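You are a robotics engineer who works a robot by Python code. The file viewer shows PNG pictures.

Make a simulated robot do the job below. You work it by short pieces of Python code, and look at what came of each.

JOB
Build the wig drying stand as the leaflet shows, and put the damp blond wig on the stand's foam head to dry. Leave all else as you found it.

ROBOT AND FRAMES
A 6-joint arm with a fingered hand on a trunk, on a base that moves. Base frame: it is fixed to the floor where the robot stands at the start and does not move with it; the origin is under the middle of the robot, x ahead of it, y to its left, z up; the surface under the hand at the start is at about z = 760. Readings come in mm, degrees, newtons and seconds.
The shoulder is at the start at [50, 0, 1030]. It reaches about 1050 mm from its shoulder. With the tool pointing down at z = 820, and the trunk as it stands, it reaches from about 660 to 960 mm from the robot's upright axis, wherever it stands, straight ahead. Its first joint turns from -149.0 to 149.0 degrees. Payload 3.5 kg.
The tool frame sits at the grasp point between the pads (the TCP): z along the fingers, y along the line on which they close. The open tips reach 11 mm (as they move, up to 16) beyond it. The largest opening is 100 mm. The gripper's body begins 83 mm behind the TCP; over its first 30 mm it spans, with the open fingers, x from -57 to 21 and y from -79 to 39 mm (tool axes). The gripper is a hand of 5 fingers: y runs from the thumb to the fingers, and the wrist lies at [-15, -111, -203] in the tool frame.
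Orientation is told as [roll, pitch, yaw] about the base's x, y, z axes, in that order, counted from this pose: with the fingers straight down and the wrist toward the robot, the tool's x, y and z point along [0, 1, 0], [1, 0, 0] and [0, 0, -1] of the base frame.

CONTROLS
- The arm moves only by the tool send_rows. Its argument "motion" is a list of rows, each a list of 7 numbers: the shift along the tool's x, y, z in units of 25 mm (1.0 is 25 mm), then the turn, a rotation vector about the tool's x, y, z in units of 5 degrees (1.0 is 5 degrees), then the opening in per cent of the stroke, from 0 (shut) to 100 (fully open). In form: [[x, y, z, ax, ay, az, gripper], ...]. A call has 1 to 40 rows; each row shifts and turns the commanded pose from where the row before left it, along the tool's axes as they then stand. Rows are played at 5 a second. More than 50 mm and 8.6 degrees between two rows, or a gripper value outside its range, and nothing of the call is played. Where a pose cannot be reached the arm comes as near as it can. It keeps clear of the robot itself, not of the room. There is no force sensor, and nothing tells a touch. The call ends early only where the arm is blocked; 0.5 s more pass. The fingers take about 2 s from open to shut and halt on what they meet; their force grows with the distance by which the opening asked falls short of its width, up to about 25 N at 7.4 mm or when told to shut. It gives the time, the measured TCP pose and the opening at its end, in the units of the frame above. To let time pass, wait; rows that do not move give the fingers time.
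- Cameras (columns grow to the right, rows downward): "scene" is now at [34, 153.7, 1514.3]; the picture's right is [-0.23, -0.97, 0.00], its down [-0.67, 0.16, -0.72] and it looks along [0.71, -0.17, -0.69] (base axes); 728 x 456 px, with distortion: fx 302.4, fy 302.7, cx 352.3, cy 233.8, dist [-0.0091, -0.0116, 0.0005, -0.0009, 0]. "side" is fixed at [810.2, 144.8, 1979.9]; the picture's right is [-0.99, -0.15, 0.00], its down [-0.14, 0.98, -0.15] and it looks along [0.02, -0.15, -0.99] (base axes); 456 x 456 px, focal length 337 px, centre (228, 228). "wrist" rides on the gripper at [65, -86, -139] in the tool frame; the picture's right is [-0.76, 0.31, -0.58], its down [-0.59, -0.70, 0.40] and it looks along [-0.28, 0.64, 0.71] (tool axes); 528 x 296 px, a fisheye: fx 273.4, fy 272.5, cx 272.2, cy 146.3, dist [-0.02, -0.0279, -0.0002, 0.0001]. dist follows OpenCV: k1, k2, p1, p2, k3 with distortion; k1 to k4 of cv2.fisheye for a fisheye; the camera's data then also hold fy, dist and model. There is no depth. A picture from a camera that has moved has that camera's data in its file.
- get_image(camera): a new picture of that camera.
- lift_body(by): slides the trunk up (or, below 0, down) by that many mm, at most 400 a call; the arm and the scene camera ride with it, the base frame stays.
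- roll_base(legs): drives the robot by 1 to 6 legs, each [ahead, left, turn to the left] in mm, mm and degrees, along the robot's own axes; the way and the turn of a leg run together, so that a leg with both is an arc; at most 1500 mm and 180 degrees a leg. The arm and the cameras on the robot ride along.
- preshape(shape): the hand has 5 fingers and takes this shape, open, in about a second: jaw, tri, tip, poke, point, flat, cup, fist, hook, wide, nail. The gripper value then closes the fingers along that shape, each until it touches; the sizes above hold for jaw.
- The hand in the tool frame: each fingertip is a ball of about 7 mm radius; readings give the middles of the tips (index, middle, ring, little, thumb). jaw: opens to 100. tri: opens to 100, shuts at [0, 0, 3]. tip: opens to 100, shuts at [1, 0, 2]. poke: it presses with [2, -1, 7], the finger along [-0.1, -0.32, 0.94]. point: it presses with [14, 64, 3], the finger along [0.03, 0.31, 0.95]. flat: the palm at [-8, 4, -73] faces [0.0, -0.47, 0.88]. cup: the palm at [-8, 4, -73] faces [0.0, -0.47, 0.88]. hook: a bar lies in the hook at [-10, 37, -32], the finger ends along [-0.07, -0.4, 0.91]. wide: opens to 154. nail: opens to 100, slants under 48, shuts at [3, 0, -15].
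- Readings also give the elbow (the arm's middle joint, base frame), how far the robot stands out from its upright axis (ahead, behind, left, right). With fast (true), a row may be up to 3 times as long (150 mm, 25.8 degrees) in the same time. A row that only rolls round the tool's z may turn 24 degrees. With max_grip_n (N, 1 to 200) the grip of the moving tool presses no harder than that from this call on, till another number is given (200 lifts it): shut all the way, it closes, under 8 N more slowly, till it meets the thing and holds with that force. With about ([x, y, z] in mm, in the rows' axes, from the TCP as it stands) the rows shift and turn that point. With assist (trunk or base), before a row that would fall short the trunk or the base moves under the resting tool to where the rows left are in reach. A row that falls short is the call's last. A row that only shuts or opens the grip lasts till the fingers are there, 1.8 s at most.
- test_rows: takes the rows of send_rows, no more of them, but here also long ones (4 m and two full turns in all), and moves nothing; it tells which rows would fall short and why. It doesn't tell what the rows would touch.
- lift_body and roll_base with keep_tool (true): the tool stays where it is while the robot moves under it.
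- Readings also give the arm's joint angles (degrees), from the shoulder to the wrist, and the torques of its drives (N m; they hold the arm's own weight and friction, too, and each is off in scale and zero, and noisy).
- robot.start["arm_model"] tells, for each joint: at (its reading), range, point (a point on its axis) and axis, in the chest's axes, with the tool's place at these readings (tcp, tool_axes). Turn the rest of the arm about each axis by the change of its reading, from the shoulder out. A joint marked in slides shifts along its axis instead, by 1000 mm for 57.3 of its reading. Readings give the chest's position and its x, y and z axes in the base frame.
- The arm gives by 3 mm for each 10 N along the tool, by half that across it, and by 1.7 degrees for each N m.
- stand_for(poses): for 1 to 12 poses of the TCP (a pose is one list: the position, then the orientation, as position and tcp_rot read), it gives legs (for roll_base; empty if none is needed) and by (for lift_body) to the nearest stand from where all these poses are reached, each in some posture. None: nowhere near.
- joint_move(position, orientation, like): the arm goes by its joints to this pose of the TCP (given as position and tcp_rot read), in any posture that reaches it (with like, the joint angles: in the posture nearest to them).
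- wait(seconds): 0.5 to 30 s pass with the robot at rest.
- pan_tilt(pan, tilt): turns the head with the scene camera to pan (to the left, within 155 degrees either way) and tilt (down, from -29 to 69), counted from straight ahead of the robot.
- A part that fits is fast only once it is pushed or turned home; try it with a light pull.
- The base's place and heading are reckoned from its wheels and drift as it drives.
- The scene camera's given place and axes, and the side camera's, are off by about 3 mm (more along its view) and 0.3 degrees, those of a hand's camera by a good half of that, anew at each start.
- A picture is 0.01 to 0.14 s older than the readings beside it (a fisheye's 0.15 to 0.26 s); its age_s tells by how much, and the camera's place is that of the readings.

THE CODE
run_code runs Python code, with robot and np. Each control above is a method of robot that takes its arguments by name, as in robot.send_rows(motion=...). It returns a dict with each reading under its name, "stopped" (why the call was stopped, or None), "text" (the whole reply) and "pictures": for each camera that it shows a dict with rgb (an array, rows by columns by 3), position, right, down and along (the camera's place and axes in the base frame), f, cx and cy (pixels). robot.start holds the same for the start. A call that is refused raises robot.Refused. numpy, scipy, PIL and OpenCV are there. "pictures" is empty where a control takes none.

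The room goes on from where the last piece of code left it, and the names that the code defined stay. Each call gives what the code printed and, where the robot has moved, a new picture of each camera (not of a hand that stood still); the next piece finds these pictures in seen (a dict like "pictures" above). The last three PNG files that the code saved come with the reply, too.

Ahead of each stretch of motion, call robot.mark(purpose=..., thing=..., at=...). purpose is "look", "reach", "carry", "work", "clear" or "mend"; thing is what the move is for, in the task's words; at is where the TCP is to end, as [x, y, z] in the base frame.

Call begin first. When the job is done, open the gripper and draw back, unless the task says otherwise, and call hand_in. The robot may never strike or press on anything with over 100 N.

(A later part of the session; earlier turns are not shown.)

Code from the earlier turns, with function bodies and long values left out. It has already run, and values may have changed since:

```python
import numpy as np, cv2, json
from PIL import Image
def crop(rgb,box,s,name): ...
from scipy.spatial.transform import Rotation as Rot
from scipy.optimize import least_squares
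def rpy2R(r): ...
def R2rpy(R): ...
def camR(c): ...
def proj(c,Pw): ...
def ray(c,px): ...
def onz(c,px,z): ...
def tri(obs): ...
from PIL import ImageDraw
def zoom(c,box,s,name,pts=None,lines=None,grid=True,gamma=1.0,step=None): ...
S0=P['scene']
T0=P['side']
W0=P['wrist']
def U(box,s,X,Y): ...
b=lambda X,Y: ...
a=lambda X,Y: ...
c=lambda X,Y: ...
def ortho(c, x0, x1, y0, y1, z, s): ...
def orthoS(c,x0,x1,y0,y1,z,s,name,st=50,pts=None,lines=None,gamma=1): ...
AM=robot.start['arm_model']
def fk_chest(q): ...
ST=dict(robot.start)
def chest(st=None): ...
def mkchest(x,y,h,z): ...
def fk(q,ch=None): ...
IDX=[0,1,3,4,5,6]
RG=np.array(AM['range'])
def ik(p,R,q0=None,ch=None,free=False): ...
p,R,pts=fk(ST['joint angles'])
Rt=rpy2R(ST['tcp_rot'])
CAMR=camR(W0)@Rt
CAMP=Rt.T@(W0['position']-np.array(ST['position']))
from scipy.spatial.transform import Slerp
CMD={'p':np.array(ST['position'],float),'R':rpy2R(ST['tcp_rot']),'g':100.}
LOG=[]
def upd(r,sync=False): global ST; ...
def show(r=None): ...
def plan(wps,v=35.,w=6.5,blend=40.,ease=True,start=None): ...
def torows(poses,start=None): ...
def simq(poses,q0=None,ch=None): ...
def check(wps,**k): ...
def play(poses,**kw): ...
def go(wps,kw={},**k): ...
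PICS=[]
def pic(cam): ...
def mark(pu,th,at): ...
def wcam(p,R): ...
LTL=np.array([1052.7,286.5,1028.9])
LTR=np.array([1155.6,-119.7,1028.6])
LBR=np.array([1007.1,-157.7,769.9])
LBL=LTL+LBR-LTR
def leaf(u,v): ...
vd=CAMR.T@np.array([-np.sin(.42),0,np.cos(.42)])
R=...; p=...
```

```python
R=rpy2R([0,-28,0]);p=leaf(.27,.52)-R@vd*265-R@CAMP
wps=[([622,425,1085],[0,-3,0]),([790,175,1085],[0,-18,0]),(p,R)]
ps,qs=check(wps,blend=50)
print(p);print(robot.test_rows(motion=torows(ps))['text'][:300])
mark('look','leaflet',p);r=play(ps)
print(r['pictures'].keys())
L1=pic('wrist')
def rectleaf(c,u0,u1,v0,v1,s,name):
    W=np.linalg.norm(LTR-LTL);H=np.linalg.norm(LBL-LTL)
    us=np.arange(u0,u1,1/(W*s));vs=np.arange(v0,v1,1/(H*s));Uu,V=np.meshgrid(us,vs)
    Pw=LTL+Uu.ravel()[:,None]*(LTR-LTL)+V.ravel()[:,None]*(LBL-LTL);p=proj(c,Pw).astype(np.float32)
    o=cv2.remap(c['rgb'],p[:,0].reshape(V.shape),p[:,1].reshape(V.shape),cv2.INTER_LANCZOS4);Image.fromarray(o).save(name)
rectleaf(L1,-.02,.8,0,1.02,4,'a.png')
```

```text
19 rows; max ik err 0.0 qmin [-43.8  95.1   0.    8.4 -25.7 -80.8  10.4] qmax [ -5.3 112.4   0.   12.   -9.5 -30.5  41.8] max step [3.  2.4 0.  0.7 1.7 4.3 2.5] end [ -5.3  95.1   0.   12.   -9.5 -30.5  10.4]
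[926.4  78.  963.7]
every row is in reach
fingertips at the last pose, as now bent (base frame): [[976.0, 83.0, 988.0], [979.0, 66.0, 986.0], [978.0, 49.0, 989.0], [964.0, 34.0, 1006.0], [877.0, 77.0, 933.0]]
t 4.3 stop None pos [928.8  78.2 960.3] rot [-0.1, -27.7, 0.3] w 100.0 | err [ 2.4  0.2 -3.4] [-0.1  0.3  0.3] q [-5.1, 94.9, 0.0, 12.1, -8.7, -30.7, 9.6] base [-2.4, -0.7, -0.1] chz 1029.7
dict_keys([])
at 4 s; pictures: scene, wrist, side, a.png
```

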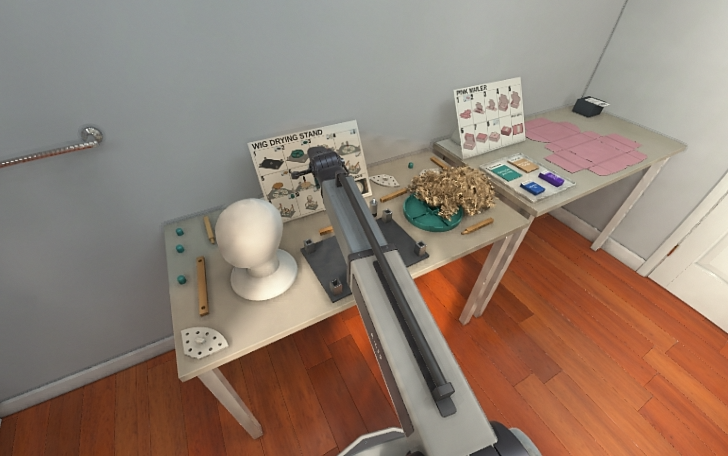

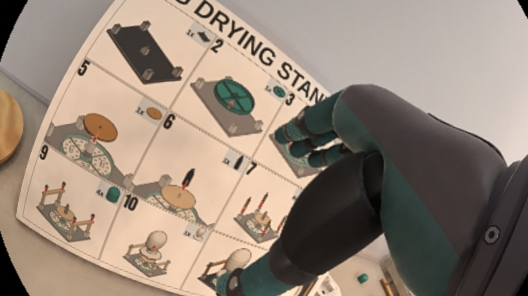

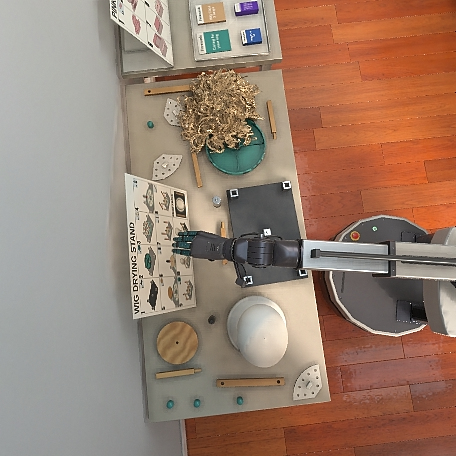

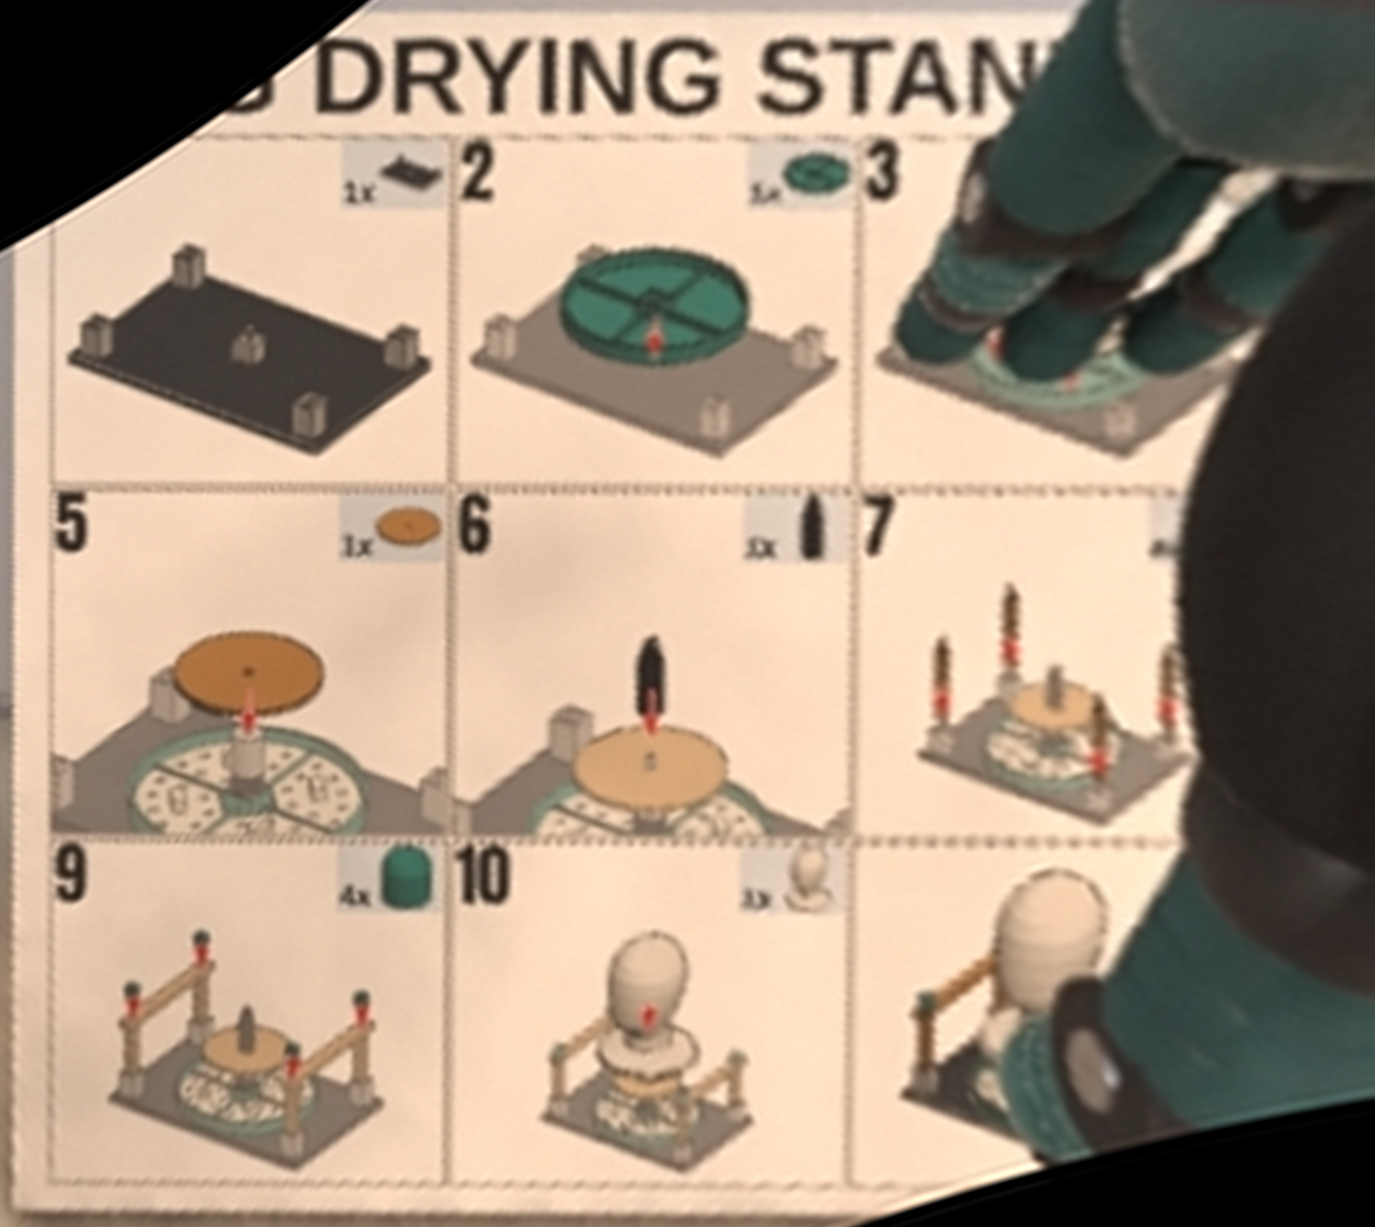

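```python
S1=seen['scene'];T1=seen['side']
r=robot.get_image(camera='wrist');print(r.keys());print(r['text'][:1500])
R=rpy2R([0,-28,0]);p=leaf(.77,.52)-R@vd*265-R@CAMP
ps,qs=check([(p,R)]);mark('look','leaflet',p);r=play(ps)
L2=pic('wrist');rectleaf(L2,.4,1.03,0,1.02,4,'a.png')
```

```text
dict_keys(['stopped', 'text', 'taken', 'pictures'])
taken
8 rows; max ik err 0.0 qmin [ -4.1  94.7   0.   12.   -7.4 -31.4 -21. ] qmax [ 10.8  95.1   0.   15.4  19.  -30.    8.1] max step [2.6 0.2 0.  0.7 4.7 0.4 5.1] end [ 10.8  94.7   0.   15.4  19.  -31.4 -21. ]
t 6.4 stop None pos [ 977.2 -125.2  959.9] rot [0.1, -28.0, -0.1] w 100.0 | err [-0.7 -0.1 -3.6] [ 0.1 -0.  -0.1] q [10.9, 94.4, 0.0, 15.5, 19.3, -31.3, -21.2] base [-2.4, -0.7, -0.1] chz 1029.7
at 6 s; pictures: scene, wrist, side, a.png
```

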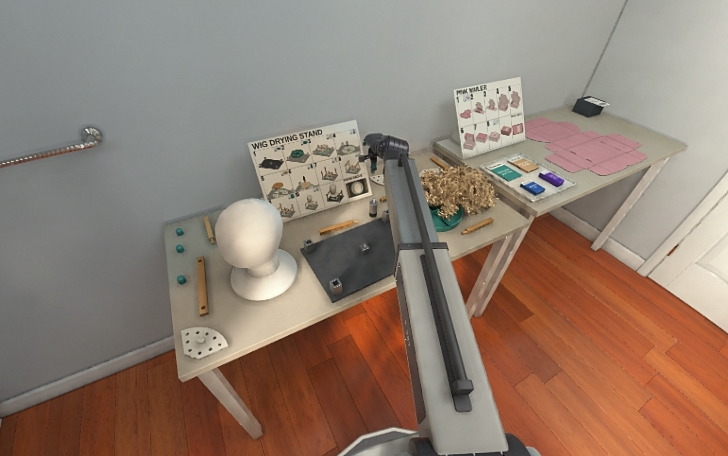

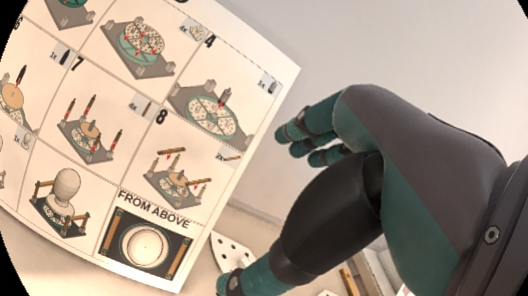

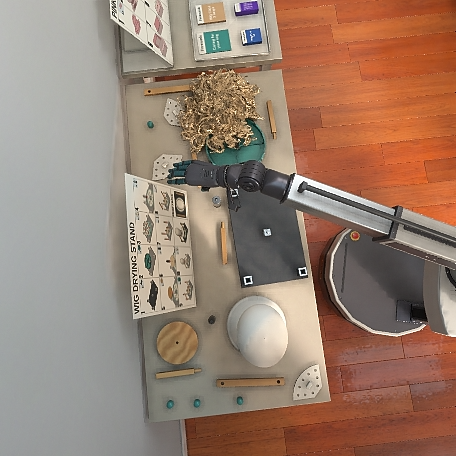

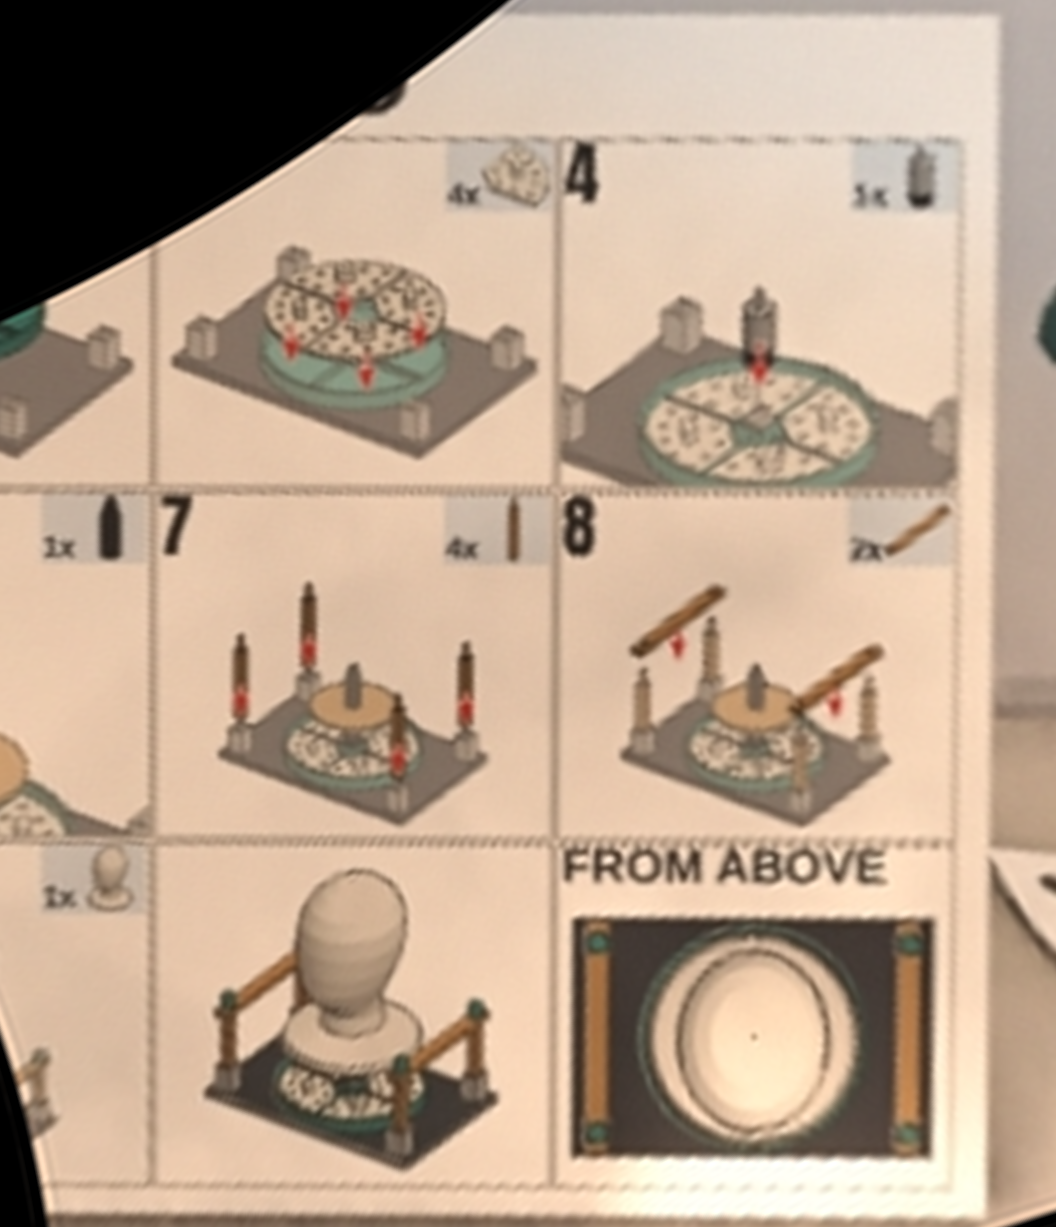

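```python
S2=seen['scene'];T2=seen['side']
r=robot.test_rows(motion=[[0,0,0,0,0,0,100]]);print(r)
print(CMD['p']+np.array(ST['fingertips'])@CMD['R'].T, ST['fingertips'])
for l in [robot.start]+LOG:
    p,R,_=fk(l['joint angles'],chest(l));print(p-np.array(l['position']),R2rpy(R)-np.array(l['tcp_rot']),l['chest position'],l['chest axes'])
# average standing pictures to cut the grain
def avg(cam,n=6):
    cs=[robot.get_image(camera=cam)['pictures'][cam] for i in range(n)];c=dict(cs[0]);c['rgb']=np.mean([x['rgb'] for x in cs],0).round().astype(np.uint8);c['st']=dict(ST);c['cam']=cam
    PICS.append(c);return c
T2=avg('side');S2=avg('scene');print(S2['position'],S1['position'],T2['position'])
zoom(T2,(135,60,290,200),8,'a.png',grid=False);zoom(S1,(160,190,310,370),6,'b.png');zoom(T2,(140,285,335,425),7,'c.png')
```

```text
{'stopped': None, 'text': 'every row is in reach\nfingertips at the last pose, as now bent (base frame): [[1027.0, -120.0, 988.0], [1031.0, -137.0, 985.0], [1029.0, -154.0, 989.0], [1016.0, -169.0, 1005.0], [929.0, -126.0, 932.0]]', 'every row is in reach': '', 'fingertips at the last pose, as now bent (base frame)': [[1027.0, -120.0, 988.0], [1031.0, -137.0, 985.0], [1029.0, -154.0, 989.0], [1016.0, -169.0, 1005.0], [929.0, -126.0, 932.0]], 'pictures': {}}
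[[1026.6 -119.6  989.9]
 [1030.3 -136.7  986.8]
 [1028.4 -153.4  990.2]
 [1015.  -168.4 1006.6]
 [ 928.  -125.2  933.8]] [[5.5, 55.4, -0.4], [-11.6, 57.2, 4.1], [-28.3, 57.1, 0.2], [-43.3, 53.0, -20.6], [-0.1, -58.0, 2.9]]
[ 1.  -1.9 -0.2] [ 0.2 -0.  -0. ] [-1.0, 1.5, 1029.6] [[1.0, 0.0, 0.0008], [0.0, 1.0, -0.0016], [-0.0008, 0.0016, 1.0]]
[ 0.4 -1.4 -0.1] [ 0.1  0.2 -0.1] [-0.1, 1.5, 1029.7] [[1.0, 0.0, 0.0003], [0.0, 1.0, -0.0008], [-0.0003, 0.0008, 1.0]]
[ 1.8 -1.7 -0.2] [ 0.1  0.1 -0. ] [0.0, 1.0, 1029.7] [[1.0, 0.0, 0.0002], [0.0, 1.0, -0.0003], [-0.0002, 0.0003, 1.0]]
[  35.   151.8 1514.4] [  34.8  152.4 1514.4] [ 810.2  144.8 1979.9]
at 6 s; pictures: scene, wrist, side, a.png, b.png, c.png
```

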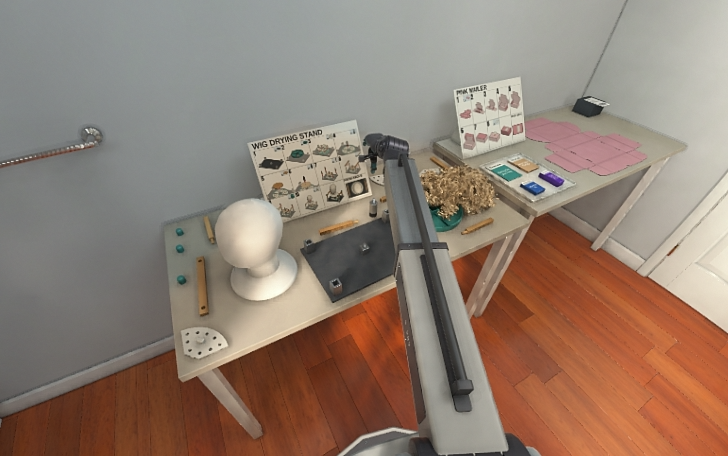

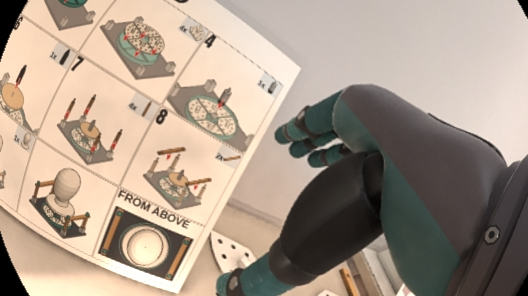

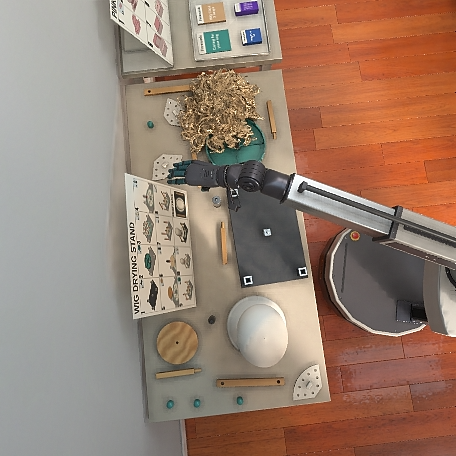

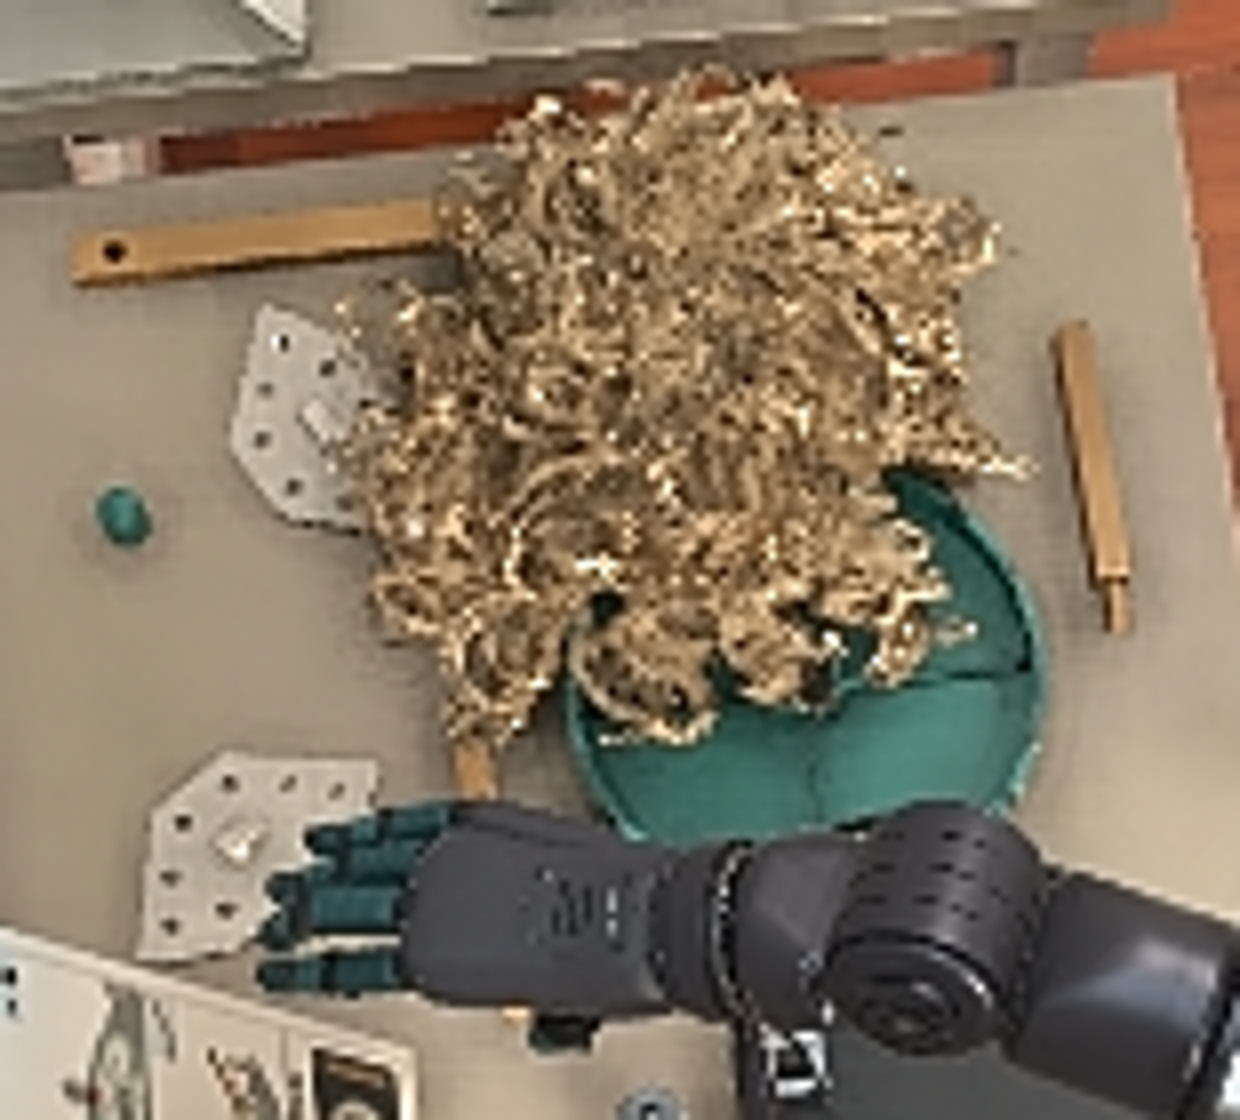

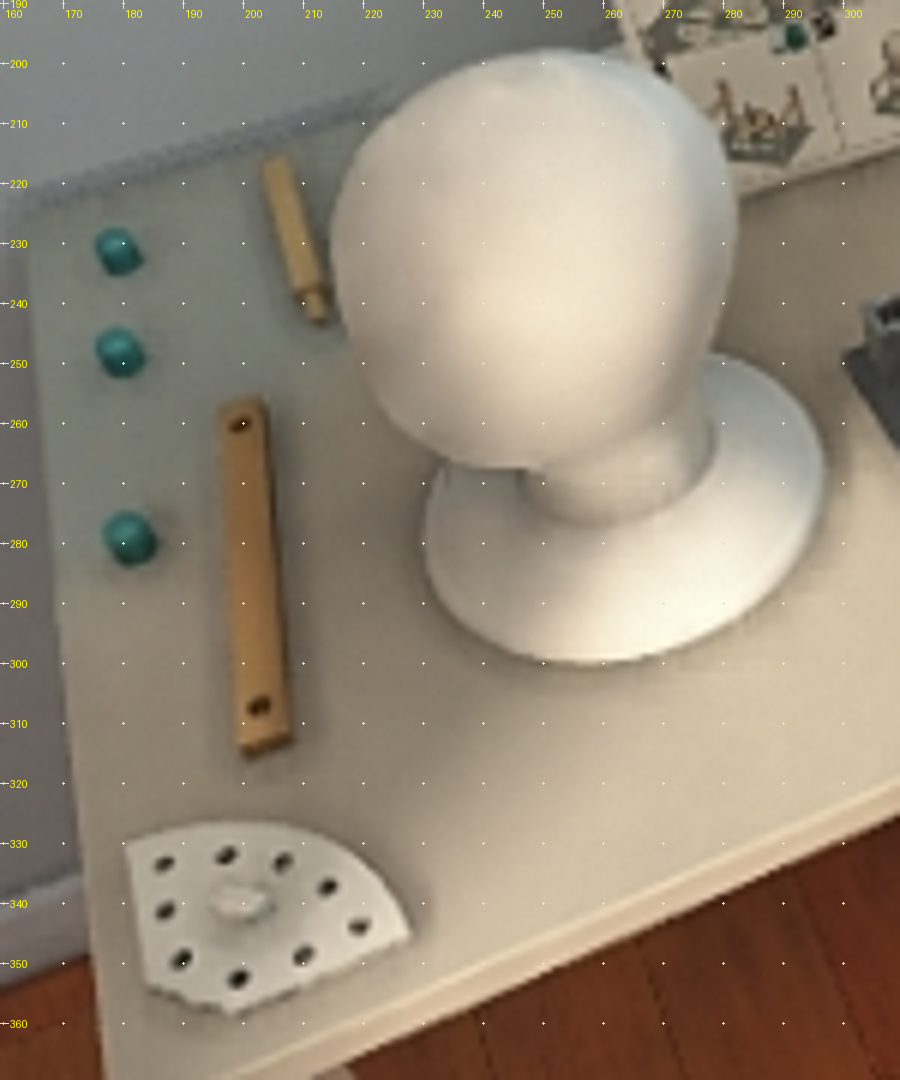

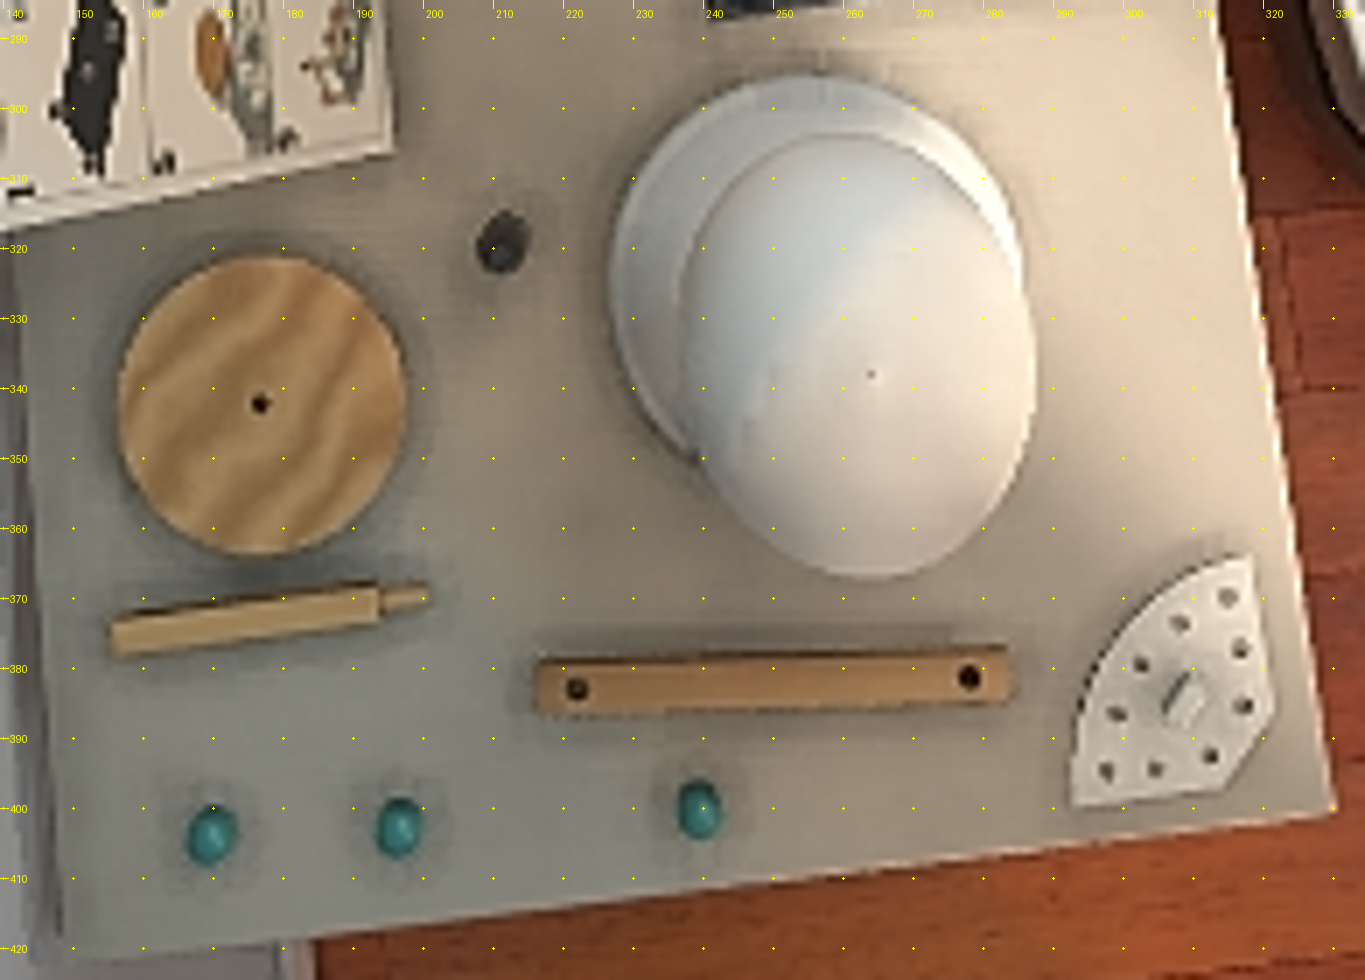

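```python
mark('reach','drip tray',ST['position'])
r=robot.roll_base(legs=[[160,-430,0]],keep_tool=True);show(r);upd(r);print(r['text'])
S3=pic('scene');print(S3['position'],proj(S3,[[857,-359,780],[900,-570,800],[698,-42,800]]))
```

```text
t 15.9 stop None pos [ 976.4 -113.2  960.1] rot [-0.2, -27.9, 0.3] w 100.0 | err [-1.5 11.9 -3.4] [-0.2  0.1  0.2] q [-26.7, 95.1, 0.0, 9.5, -39.6, -39.8, 44.4] base [163.9, -426.7, 0.4] chz 1029.9
time_s: 15.9
position: [976.4, -113.2, 960.1]
tcp_rot: [-0.2, -27.9, 0.3]
gripper_width: 100.0
shape: jaw
fingertips: [[5.5, 55.4, -0.4], [-11.6, 57.2, 4.1], [-28.3, 57.1, 0.2], [-43.3, 53.0, -20.6], [-0.1, -58.0, 2.9]]
joint angles: [-26.7, 95.1, 0.0, 9.5, -39.6, -39.8, 44.4]
joint torques: [0.78, 18.37, -0.83, 1.2, -0.41, 0.98, -0.06]
elbow: [695.4, -177.5, 1079.5]
trunk travel left (down, up): [-525.0, 185.0]
robot x, y, heading: [163.9, -426.7, 0.4]
stands out: [879.0, 328.0, 390.0, 310.0]
chest position: [161.8, -421.7, 1029.9]
chest axes: [[1.0, 0.0059, 0.0006], [-0.0059, 1.0, -0.0014], [-0.0006, 0.0014, 1.0]]
head pan, tilt: [-13.2, 43.6]
[ 195.3 -269.4 1514.3] [[333.7 256.3]
 [391.7 233.2]
 [227.7 313.7]]
at 16 s; pictures: scene, wrist, side
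```

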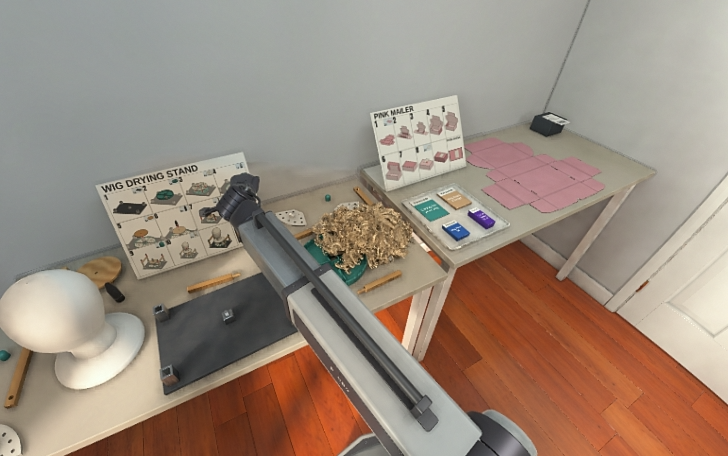

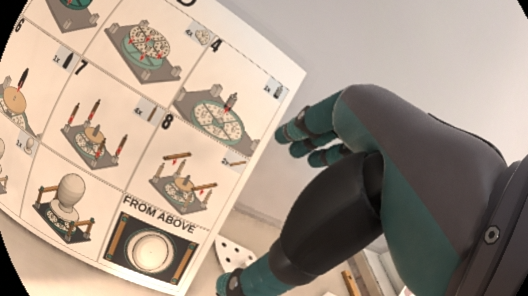

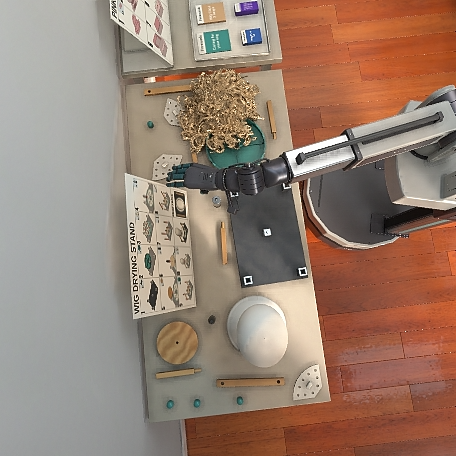

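```python
T3=seen['side'];W3=seen['wrist']
zoom(S3,(270,175,430,305),8,'a.png',grid=False)
SOCK=np.array([[743.9,135.1,818],[562.5,78.9,818],[834.7,-161.8,818],[653.4,-218.5,818]])
zoom(S3,(60,245,260,400),6,'b.png',pts=np.vstack([SOCK,[[698.3,-42.1,799.5],[955,383,775],[848,290,765]]]))
print(robot.test_rows(motion=[[0,0,0,0,0,0,100]])['text'])
print(CMD['p']+np.array(ST['fingertips'])@CMD['R'].T)
```

```text
every row is in reach
fingertips at the last pose, as now bent (base frame): [[1027.0, -108.0, 986.0], [1030.0, -125.0, 984.0], [1029.0, -142.0, 987.0], [1015.0, -157.0, 1004.0], [928.0, -115.0, 931.0]]
[[1026.6 -119.6  989.9]
 [1030.3 -136.7  986.8]
 [1028.4 -153.4  990.2]
 [1015.  -168.4 1006.6]
 [ 928.  -125.2  933.8]]
at 16 s; pictures: scene, wrist, side, a.png, b.png
```

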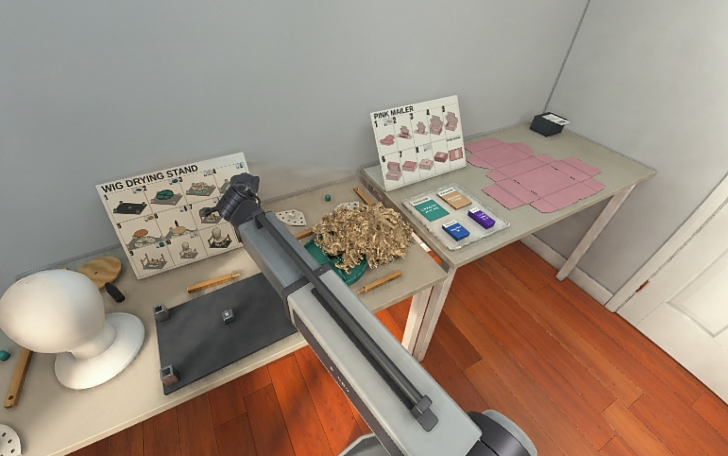

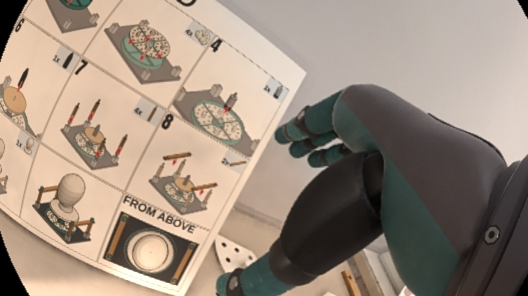

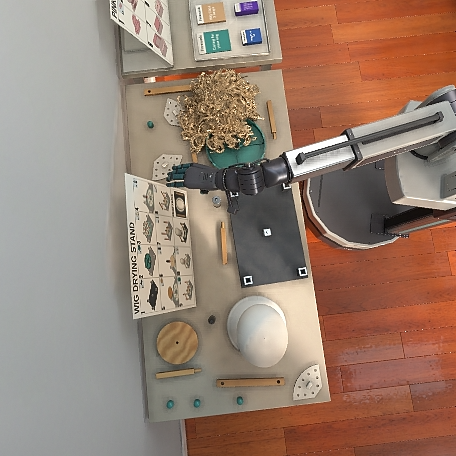

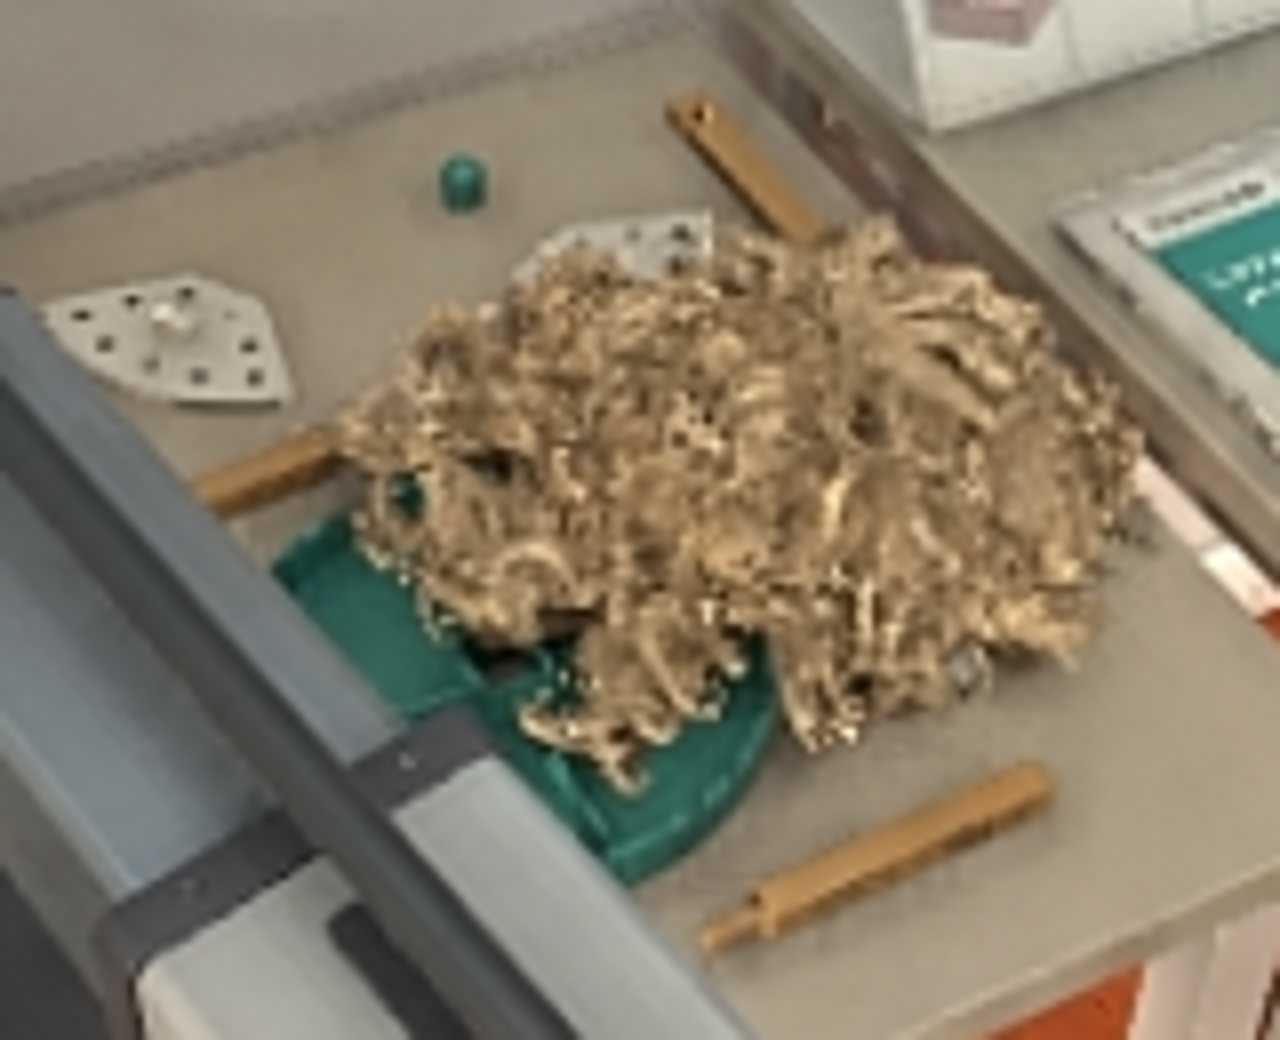

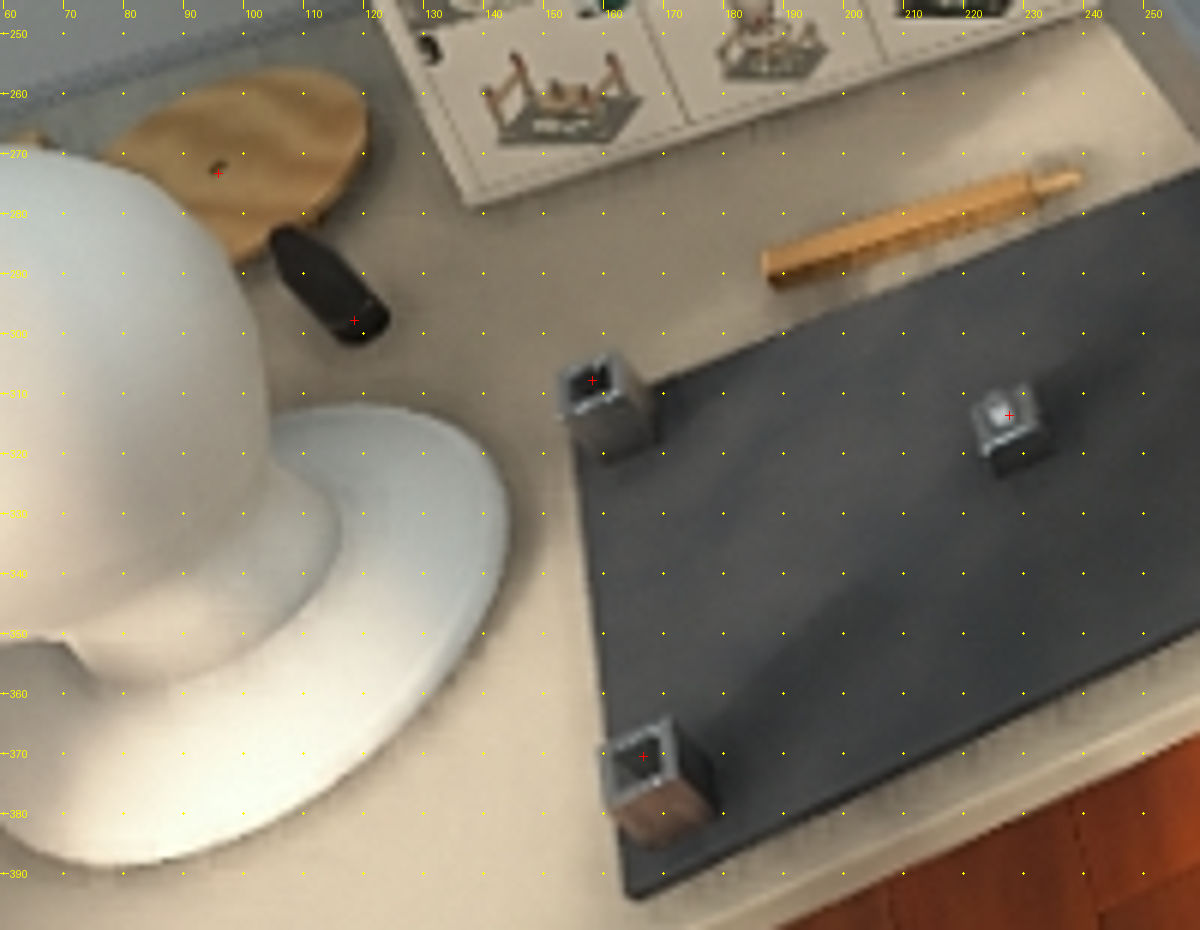

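```python
FTK='fingertips at the last pose, as now bent (base frame)'
def getcmd(n=14,L=2.5):
    rng=np.random.default_rng(0);A=[];B=[];F=np.array(ST['fingertips'])
    for i in range(n):
        d=rng.uniform(-L,L,3) if i else np.zeros(3)
        r=robot.test_rows(motion=[[*map(float,d),0,0,0,float(CMD['g'])]])
        if FTK in r and 'every row is in reach' in r: A.append(F+d*25);B.append(np.array(r[FTK]))
    A=np.vstack(A);B=np.vstack(B);Rr,_=Rot.align_vectors(B-B.mean(0),A-A.mean(0));R=Rr.as_matrix()
    return B.mean(0)-R@A.mean(0),R
def sync(v=True):
    p,R=getcmd()
    if v:print('cmd',p,R2rpy(R).round(2),'shift',p-CMD['p'],'meas-cmd',np.array(ST['position'])-p,np.degrees(Rot.from_matrix(rpy2R(ST['tcp_rot'])@R.T).as_rotvec()))
    CMD['p'],CMD['R']=p,R
sync()
print(onz(S3,(391,258.5),768),tri([(S3,(376,216)),(T3,(135+680/8,60+270/8))]))
p=np.array([845,-365,905.]);wps=[([900,-230,950],[0,-12,6]),(p,[0,0,10])]
ps,qs=check(wps);mark('reach','drip tray',[857,-359,785]);r=play(ps);sync()
W4=pic('wrist');zoom(W4,(60,40,400,296),4,'a.png')
```

```text
cmd [ 978.  -114.1  960.5] [ -0.2 -28.    0.4] shift [ 0.1 11.  -3.1] meas-cmd [-1.6  0.9 -0.4] [-0.   0.1 -0.1]
[ 816.4 -543.   768. ] (array([ 937.4, -515.5,  850.4]), array([7.5, 7.5]))
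10 rows; max ik err 0.0 qmin [-25.8  95.6   0.    3.  -36.  -61.7  -8.3] qmax [ -2.3  99.5   0.    8.9   5.  -40.6  40.6] max step [3.3 1.1 0.  1.1 7.5 3.4 7.8] end [ -2.3  98.4   0.    3.    5.  -61.7  -8.3]
t 18.9 stop None pos [ 844.7 -364.2  904.4] rot [0.1, -0.1, 10.1] w 100.0 | err [-0.3  0.8 -0.6] [ 0.1 -0.1  0.1] q [-2.2, 98.3, 0.0, 3.0, 5.3, -61.5, -8.5] base [163.8, -426.6, 0.4] chz 1028.0
cmd [ 845.1 -364.8  904.7] [ 0.1  0.1 10.1] shift [ 0.1  0.2 -0.3] meas-cmd [-0.4  0.6 -0.3] [ 0.1 -0.2  0. ]
at 19 s; pictures: scene, wrist, side, a.png
```

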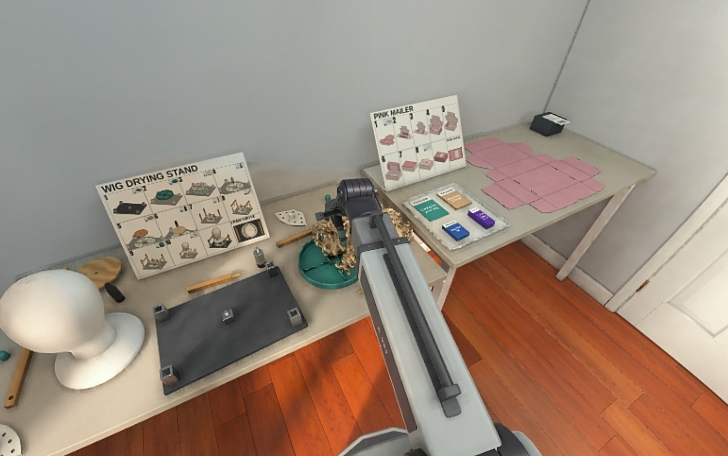

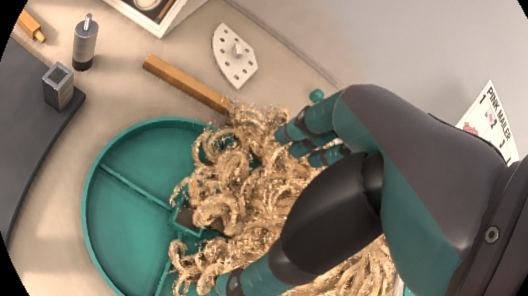

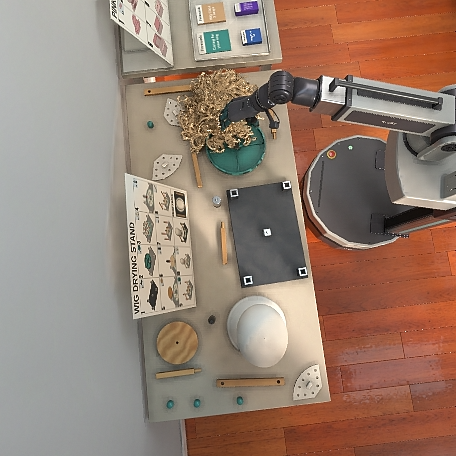

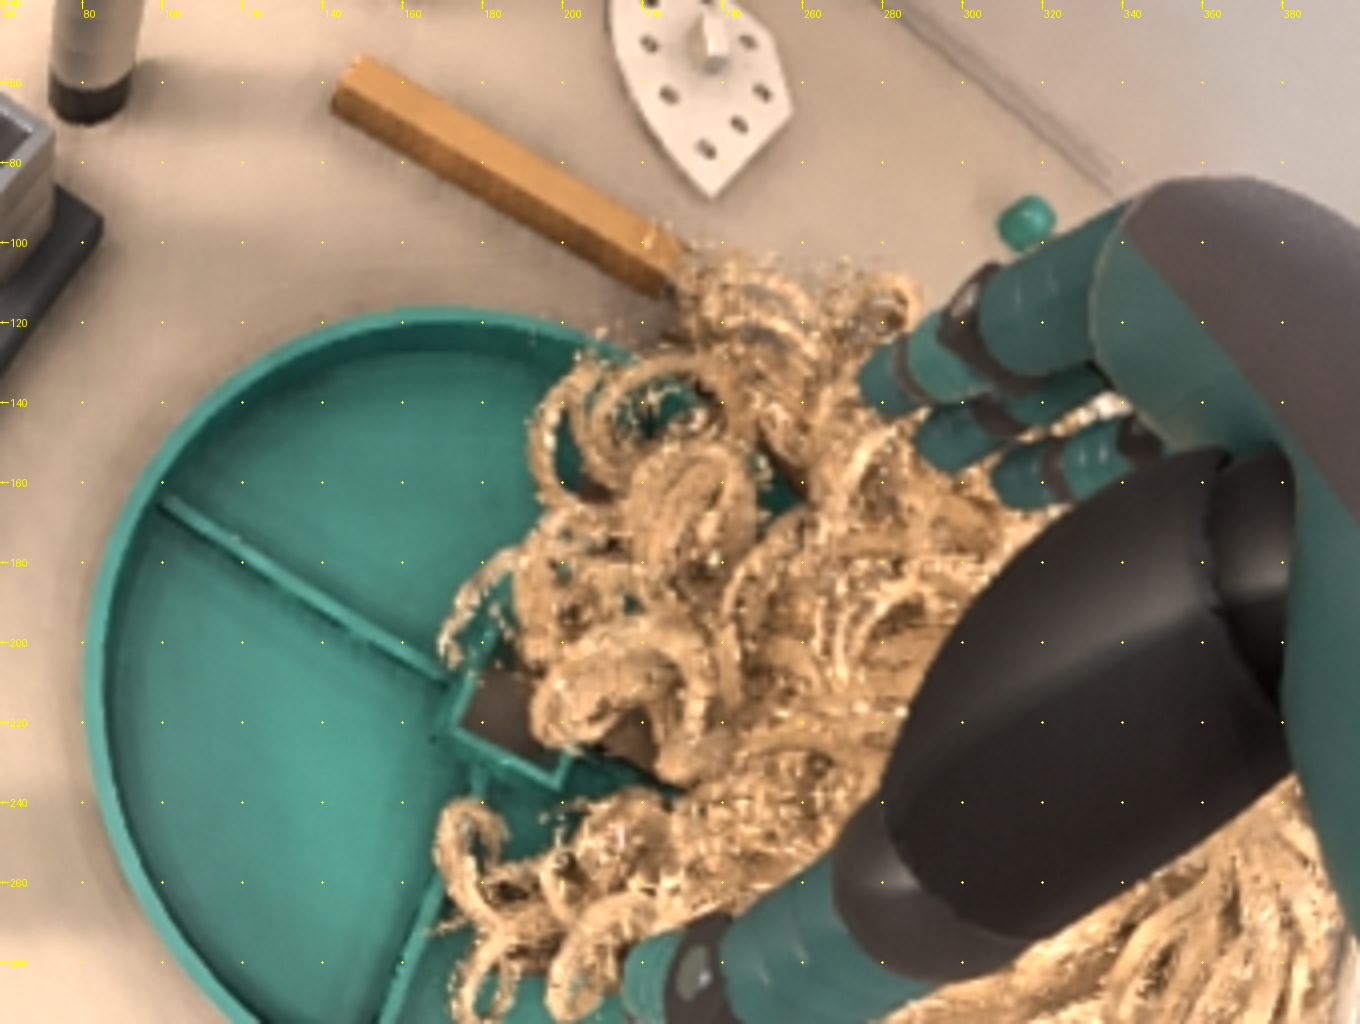

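```python
S4=seen['scene'];T4=seen['side']
zoom(W4,(150,185,240,265),12,'a.png',gamma=.8);zoom(S4,(292,225,372,295),13,'b.png',gamma=.7);zoom(W4,(0,0,130,130),8,'c.png')
```

```text
at 19 s; pictures: a.png, b.png, c.png
```

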